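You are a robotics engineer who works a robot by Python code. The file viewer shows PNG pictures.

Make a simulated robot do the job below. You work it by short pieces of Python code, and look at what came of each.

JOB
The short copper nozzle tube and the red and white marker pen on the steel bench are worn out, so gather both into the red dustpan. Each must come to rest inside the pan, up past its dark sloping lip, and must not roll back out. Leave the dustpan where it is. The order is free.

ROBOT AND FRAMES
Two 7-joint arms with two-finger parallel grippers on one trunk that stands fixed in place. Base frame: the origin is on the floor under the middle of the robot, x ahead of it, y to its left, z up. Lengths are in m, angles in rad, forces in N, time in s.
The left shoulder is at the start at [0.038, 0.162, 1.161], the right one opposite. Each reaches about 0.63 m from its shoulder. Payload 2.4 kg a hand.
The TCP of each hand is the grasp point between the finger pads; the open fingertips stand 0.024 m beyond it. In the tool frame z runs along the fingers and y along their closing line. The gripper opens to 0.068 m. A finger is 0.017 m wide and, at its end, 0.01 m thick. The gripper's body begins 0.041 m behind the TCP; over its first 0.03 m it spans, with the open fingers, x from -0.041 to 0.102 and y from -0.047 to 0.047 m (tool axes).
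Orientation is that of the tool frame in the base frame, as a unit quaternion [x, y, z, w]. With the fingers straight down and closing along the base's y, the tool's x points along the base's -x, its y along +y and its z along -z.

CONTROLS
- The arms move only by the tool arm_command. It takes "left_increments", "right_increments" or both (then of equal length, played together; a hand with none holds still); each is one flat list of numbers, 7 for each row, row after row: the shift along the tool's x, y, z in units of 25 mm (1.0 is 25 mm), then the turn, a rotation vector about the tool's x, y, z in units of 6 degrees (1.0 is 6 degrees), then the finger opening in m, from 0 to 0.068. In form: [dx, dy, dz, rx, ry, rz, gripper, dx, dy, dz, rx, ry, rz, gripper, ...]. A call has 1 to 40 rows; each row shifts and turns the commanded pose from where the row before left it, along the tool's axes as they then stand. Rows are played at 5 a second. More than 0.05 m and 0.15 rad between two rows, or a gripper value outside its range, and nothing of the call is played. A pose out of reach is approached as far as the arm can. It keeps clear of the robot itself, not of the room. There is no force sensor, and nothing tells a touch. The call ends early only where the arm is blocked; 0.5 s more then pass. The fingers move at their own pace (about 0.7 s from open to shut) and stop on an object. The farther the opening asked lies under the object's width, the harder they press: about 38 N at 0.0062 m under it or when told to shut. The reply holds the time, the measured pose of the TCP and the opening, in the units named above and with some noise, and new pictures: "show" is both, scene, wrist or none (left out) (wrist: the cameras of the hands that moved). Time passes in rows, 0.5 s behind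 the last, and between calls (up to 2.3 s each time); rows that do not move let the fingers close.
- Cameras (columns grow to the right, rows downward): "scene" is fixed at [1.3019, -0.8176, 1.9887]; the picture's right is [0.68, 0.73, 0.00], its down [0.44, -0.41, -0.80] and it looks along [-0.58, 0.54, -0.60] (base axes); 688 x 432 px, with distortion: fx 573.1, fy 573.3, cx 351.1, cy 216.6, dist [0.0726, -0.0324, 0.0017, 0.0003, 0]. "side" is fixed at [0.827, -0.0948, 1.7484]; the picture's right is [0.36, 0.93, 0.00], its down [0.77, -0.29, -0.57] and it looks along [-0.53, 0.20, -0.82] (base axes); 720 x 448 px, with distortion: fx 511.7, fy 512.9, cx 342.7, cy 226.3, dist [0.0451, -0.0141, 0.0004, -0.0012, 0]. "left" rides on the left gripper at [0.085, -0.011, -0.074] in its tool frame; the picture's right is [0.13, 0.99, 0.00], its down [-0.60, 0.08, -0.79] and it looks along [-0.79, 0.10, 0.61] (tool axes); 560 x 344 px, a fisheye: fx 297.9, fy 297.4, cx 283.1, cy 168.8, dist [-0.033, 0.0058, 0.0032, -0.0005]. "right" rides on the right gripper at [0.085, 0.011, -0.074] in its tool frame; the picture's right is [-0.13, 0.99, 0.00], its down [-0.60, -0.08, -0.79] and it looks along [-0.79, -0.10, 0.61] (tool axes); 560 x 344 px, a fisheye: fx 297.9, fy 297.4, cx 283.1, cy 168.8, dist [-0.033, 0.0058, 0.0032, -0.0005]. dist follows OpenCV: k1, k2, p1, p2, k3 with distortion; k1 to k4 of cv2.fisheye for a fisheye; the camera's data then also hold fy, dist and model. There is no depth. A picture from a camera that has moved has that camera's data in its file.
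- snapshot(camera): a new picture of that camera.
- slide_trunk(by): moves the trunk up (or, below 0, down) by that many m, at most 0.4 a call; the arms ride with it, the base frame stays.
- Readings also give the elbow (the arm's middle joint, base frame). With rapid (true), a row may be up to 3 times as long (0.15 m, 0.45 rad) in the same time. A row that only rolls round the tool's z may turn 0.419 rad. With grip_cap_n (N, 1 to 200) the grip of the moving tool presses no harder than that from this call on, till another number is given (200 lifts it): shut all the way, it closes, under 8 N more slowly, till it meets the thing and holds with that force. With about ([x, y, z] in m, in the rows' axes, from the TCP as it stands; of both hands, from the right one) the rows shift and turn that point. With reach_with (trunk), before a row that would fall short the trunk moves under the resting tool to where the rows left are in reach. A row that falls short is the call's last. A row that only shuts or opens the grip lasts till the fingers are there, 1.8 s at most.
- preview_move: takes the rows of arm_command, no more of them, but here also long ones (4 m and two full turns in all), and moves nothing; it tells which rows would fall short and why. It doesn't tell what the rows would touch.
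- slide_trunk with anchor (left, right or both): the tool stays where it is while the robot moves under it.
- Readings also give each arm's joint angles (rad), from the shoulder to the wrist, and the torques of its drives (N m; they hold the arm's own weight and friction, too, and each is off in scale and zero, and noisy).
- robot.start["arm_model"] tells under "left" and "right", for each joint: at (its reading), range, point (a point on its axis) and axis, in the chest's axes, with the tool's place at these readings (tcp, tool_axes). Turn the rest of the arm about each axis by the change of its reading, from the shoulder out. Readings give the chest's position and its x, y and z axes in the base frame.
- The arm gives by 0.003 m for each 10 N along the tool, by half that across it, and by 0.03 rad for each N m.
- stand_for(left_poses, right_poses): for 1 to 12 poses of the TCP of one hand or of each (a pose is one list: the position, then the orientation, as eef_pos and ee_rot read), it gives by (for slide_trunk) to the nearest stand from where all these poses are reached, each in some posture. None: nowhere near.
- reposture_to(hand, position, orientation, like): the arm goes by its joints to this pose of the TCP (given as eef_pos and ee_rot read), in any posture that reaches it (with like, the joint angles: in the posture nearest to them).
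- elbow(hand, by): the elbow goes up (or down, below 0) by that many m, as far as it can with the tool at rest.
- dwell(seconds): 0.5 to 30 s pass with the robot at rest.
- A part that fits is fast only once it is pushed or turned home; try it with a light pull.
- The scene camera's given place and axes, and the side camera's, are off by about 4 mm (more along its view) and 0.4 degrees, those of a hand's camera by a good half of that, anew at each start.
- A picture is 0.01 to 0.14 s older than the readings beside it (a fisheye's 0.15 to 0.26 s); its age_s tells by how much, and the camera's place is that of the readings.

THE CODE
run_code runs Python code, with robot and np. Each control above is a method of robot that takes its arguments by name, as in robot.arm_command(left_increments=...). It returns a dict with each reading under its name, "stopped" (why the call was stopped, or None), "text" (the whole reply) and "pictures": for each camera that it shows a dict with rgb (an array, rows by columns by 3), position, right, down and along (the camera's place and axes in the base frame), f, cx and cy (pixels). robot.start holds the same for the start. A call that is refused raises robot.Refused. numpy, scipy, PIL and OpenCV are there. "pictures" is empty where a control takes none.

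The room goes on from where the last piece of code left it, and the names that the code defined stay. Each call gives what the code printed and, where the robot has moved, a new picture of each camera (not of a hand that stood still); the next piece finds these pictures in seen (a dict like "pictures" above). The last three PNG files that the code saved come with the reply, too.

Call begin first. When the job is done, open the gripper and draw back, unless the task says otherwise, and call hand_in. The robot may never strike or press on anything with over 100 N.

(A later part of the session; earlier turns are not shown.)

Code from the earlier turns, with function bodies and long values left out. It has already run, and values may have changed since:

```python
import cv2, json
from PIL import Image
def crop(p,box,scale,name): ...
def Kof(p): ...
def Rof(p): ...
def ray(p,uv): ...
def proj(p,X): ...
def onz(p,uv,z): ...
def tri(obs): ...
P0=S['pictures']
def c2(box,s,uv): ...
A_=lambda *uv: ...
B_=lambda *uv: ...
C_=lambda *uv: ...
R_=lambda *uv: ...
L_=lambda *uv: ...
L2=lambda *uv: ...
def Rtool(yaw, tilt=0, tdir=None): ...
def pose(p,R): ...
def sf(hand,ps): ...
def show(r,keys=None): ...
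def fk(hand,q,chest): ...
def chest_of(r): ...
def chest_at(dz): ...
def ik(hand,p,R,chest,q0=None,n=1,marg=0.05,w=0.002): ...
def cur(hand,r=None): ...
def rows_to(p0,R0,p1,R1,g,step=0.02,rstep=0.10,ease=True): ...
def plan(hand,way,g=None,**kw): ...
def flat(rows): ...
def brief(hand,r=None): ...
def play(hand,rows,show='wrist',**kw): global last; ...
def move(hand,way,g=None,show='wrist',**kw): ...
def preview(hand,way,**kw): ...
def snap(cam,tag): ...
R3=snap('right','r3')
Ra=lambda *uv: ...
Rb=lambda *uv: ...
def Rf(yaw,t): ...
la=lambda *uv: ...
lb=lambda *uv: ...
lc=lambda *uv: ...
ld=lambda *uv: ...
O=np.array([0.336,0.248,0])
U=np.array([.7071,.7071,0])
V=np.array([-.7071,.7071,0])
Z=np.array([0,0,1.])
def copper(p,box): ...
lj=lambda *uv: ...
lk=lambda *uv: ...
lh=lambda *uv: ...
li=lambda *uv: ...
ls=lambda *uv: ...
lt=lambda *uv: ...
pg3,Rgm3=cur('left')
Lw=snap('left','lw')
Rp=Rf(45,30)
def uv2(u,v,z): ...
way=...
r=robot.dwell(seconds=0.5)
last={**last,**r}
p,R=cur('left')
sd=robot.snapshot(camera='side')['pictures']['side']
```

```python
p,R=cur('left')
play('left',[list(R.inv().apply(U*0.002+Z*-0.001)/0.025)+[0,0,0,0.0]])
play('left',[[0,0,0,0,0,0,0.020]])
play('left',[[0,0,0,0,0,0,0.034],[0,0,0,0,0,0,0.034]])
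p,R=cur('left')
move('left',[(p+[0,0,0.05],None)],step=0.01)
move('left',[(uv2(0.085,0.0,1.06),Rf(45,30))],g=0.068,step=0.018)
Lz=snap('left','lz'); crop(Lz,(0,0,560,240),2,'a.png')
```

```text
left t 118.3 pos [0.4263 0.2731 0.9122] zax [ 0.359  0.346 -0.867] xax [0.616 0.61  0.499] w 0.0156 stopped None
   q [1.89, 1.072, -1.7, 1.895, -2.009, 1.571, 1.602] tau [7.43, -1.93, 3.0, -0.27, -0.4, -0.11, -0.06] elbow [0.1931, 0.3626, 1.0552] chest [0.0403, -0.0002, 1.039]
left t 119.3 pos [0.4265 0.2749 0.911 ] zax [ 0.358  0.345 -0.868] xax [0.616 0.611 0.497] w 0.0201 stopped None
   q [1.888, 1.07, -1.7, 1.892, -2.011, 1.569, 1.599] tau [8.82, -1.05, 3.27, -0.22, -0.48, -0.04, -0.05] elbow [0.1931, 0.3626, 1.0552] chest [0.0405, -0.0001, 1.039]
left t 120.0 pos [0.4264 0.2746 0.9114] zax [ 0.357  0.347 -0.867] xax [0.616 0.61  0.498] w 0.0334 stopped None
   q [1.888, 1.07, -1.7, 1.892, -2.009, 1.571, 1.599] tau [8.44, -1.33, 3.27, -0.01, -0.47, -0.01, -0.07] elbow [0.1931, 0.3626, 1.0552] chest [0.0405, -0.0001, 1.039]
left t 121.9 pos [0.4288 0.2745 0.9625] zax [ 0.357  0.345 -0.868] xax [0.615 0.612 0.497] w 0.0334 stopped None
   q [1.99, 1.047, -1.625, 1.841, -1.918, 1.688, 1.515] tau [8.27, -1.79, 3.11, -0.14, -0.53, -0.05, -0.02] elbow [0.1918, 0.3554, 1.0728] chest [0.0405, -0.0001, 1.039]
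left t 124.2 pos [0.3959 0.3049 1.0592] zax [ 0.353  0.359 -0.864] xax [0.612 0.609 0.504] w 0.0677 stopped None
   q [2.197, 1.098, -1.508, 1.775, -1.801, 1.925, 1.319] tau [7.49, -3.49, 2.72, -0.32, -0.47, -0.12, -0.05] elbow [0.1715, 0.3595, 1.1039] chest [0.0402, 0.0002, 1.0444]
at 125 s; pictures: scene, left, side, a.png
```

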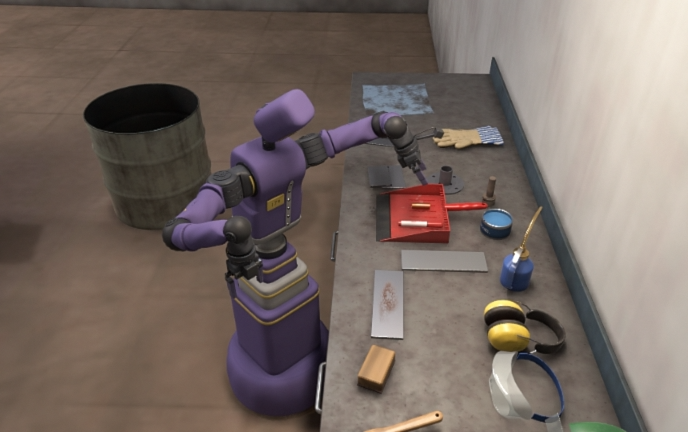

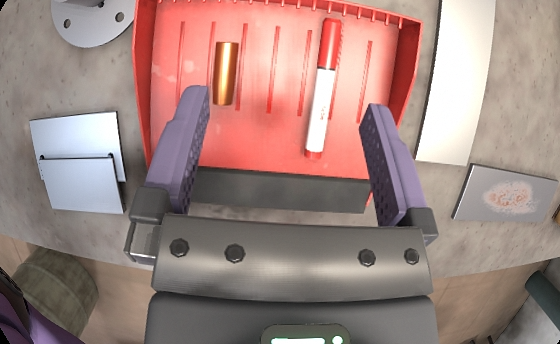

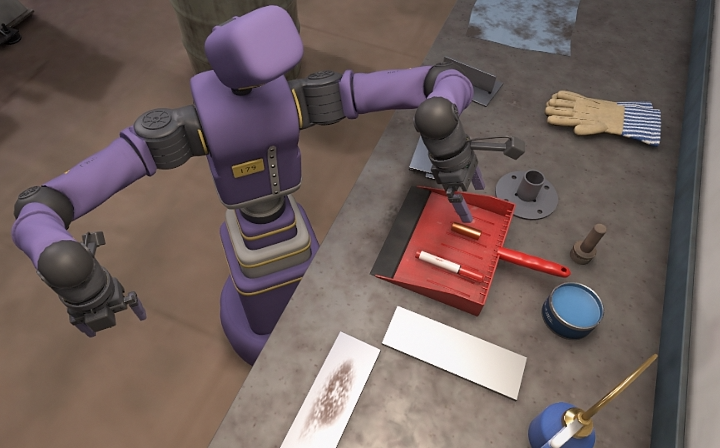

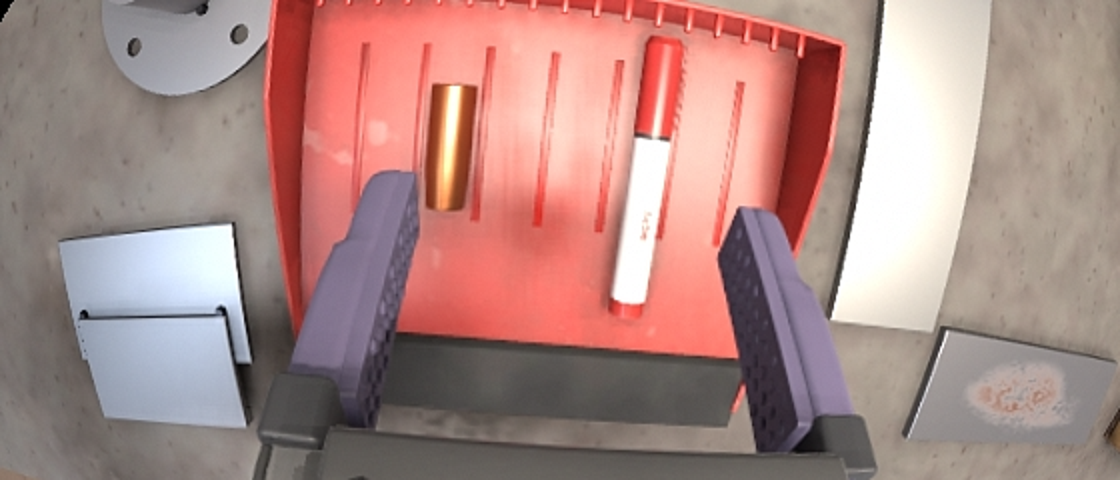

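```python
lz=lambda *uv:c2((0,0),2,uv)
for n,uv in (('marker tail',(626,317)),('marker cap',(665,38)),('tube front',(445,210)),('tube back',(454,85))):
    X=onz(Lz,lz(*uv),.894); print(n,'past lip',round((X-O)@U,3),'side',round((X-O)@V,3))
r=robot.slide_trunk(by=0.12); last={**last,**r}
move('left',[([0.35,0.27,1.2],Rf(35,25))],step=0.018)
sA=robot.snapshot(camera='side')['pictures']['side']
r=robot.dwell(seconds=6); last={**last,**r}; brief('left'); brief('right')
sB=robot.snapshot(camera='side')['pictures']['side']; cB=robot.snapshot(camera='scene')['pictures']['scene']
def white(p,box):
    im=p['rgb'][box[1]:box[3],box[0]:box[2]].astype(float); ys,xs=np.nonzero(im[...,1]>150); return round(xs.mean()+box[0],2),round(ys.mean()+box[1],2)
print(white(sA,(412,246,466,276)),white(sB,(412,246,466,276)),white(sA,(448,220,484,240)),white(sB,(448,220,484,240)))
def dif(a,b,name):
    d=np.abs(cv2.GaussianBlur(a['rgb'],(3,3),0).astype(float)-cv2.GaussianBlur(b['rgb'],(3,3),0)).max(2)
    Image.fromarray(np.clip(d*4,0,255).astype(np.uint8)).save(name)
dif(P0['side'],sB,'a.png'); dif(P0['scene'],cB,'b.png'); crop(sB,(360,180,530,325),6,'c.png')
```

```text
marker tail past lip 0.02 side -0.05
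marker cap past lip 0.158 side -0.05
tube front past lip 0.066 side 0.042
tube back past lip 0.124 side 0.043
left t 128.2 pos [0.3525 0.2694 1.1996] zax [ 0.349  0.247 -0.904] xax [0.735 0.526 0.428] w 0.0677 stopped None
   q [2.105, 1.075, -1.328, 1.845, -1.635, 2.035, 1.293] tau [7.63, -3.83, 2.48, -0.77, -0.27, -0.04, -0.06] elbow [0.1566, 0.3624, 1.2233] chest [0.0232, -0.0007, 1.1642]
left t 134.2 pos [0.351  0.2707 1.2001] zax [ 0.349  0.243 -0.905] xax [0.742 0.518 0.425] w 0.0677 stopped None
   q [2.105, 1.079, -1.326, 1.845, -1.632, 2.037, 1.283] tau [7.23, -3.17, 2.51, -0.49, -0.34, -0.1, -0.03] elbow [0.1566, 0.3624, 1.2233] chest [0.0232, -0.0006, 1.1642]
right t 134.2 pos [ 0.3714 -0.3099  1.1109] zax [ 0.004  0.    -1.   ] xax [-1.    -0.002 -0.004] w 0.0679 stopped None
   q [1.735, 1.086, -1.206, 1.471, -1.573, 2.009, -2.749] tau [7.42, -1.33, 3.72, -0.72, 0.04, -0.06, 0.04] elbow [0.1691, -0.3609, 1.184] chest [0.0232, -0.0006, 1.1642]
(np.float64(439.72), np.float64(261.28)) (np.float64(439.79), np.float64(261.3)) (np.float64(466.46), np.float64(229.22)) (np.float64(466.56), np.float64(229.24))
at 134 s; pictures: scene, right, left, side, a.png, b.png, c.png
```

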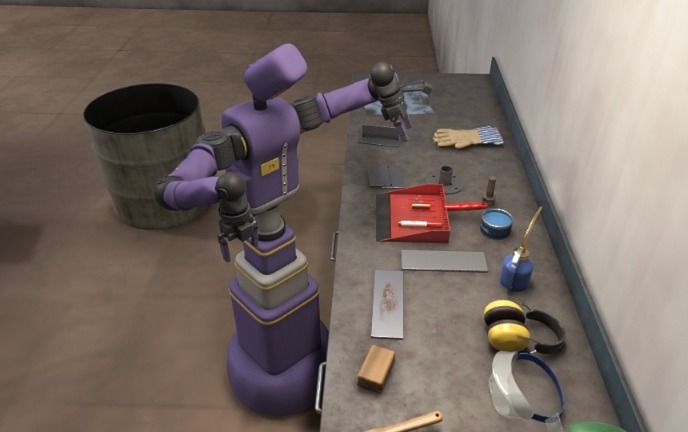

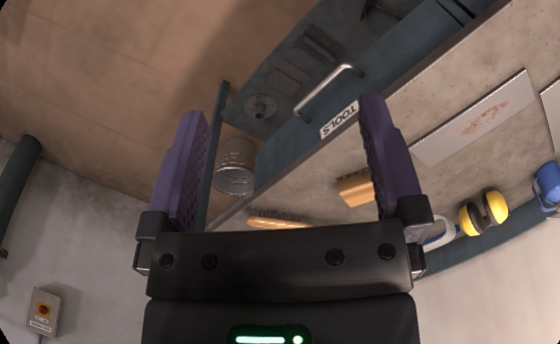

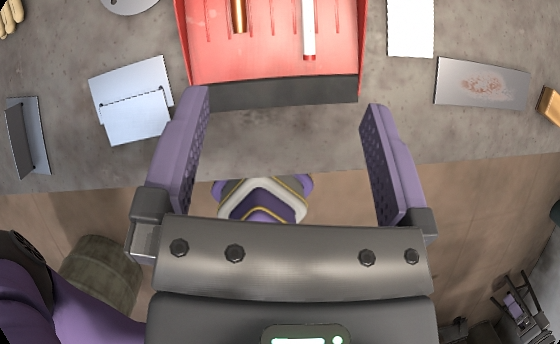

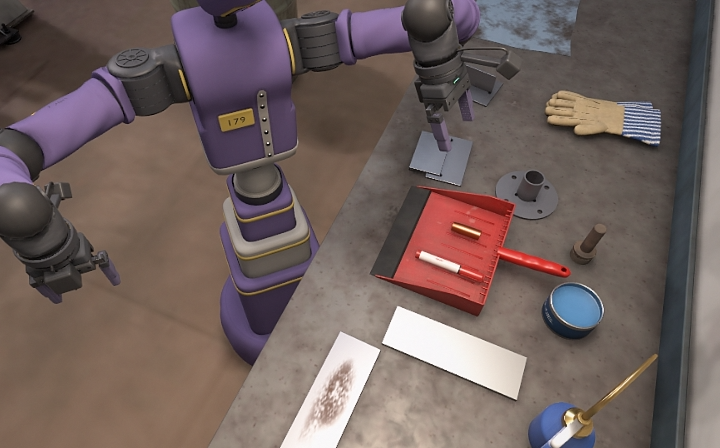

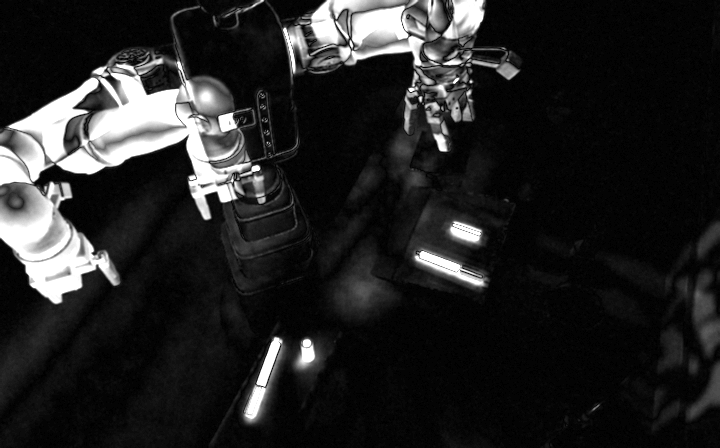

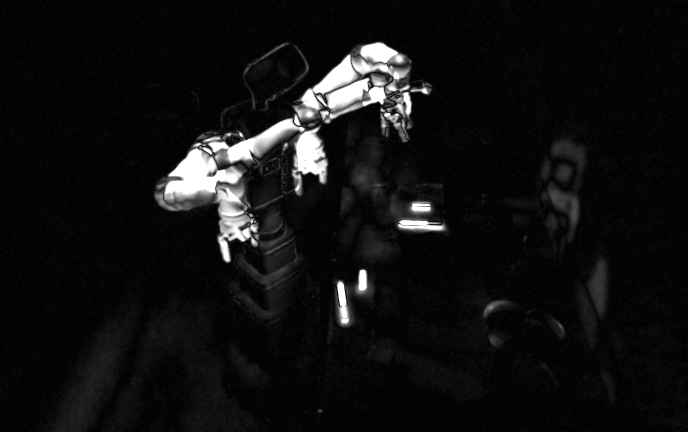

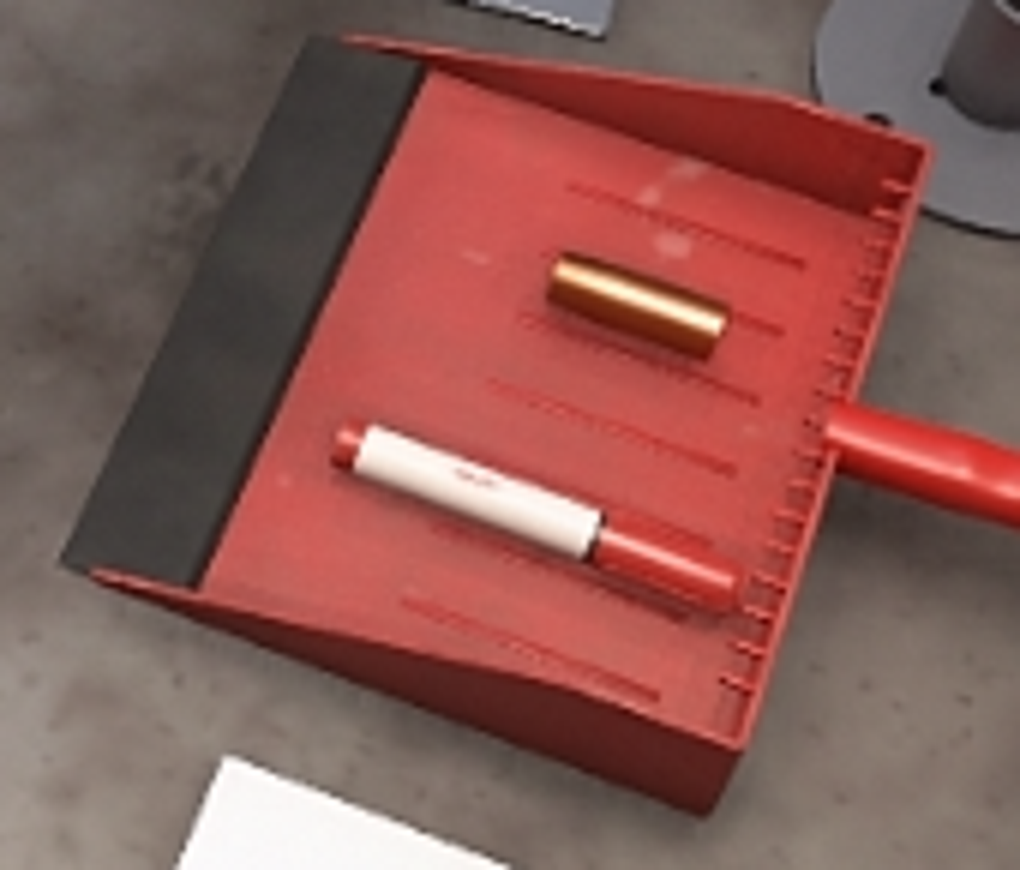

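Request:
hand_in()

```text
Handed in.
```

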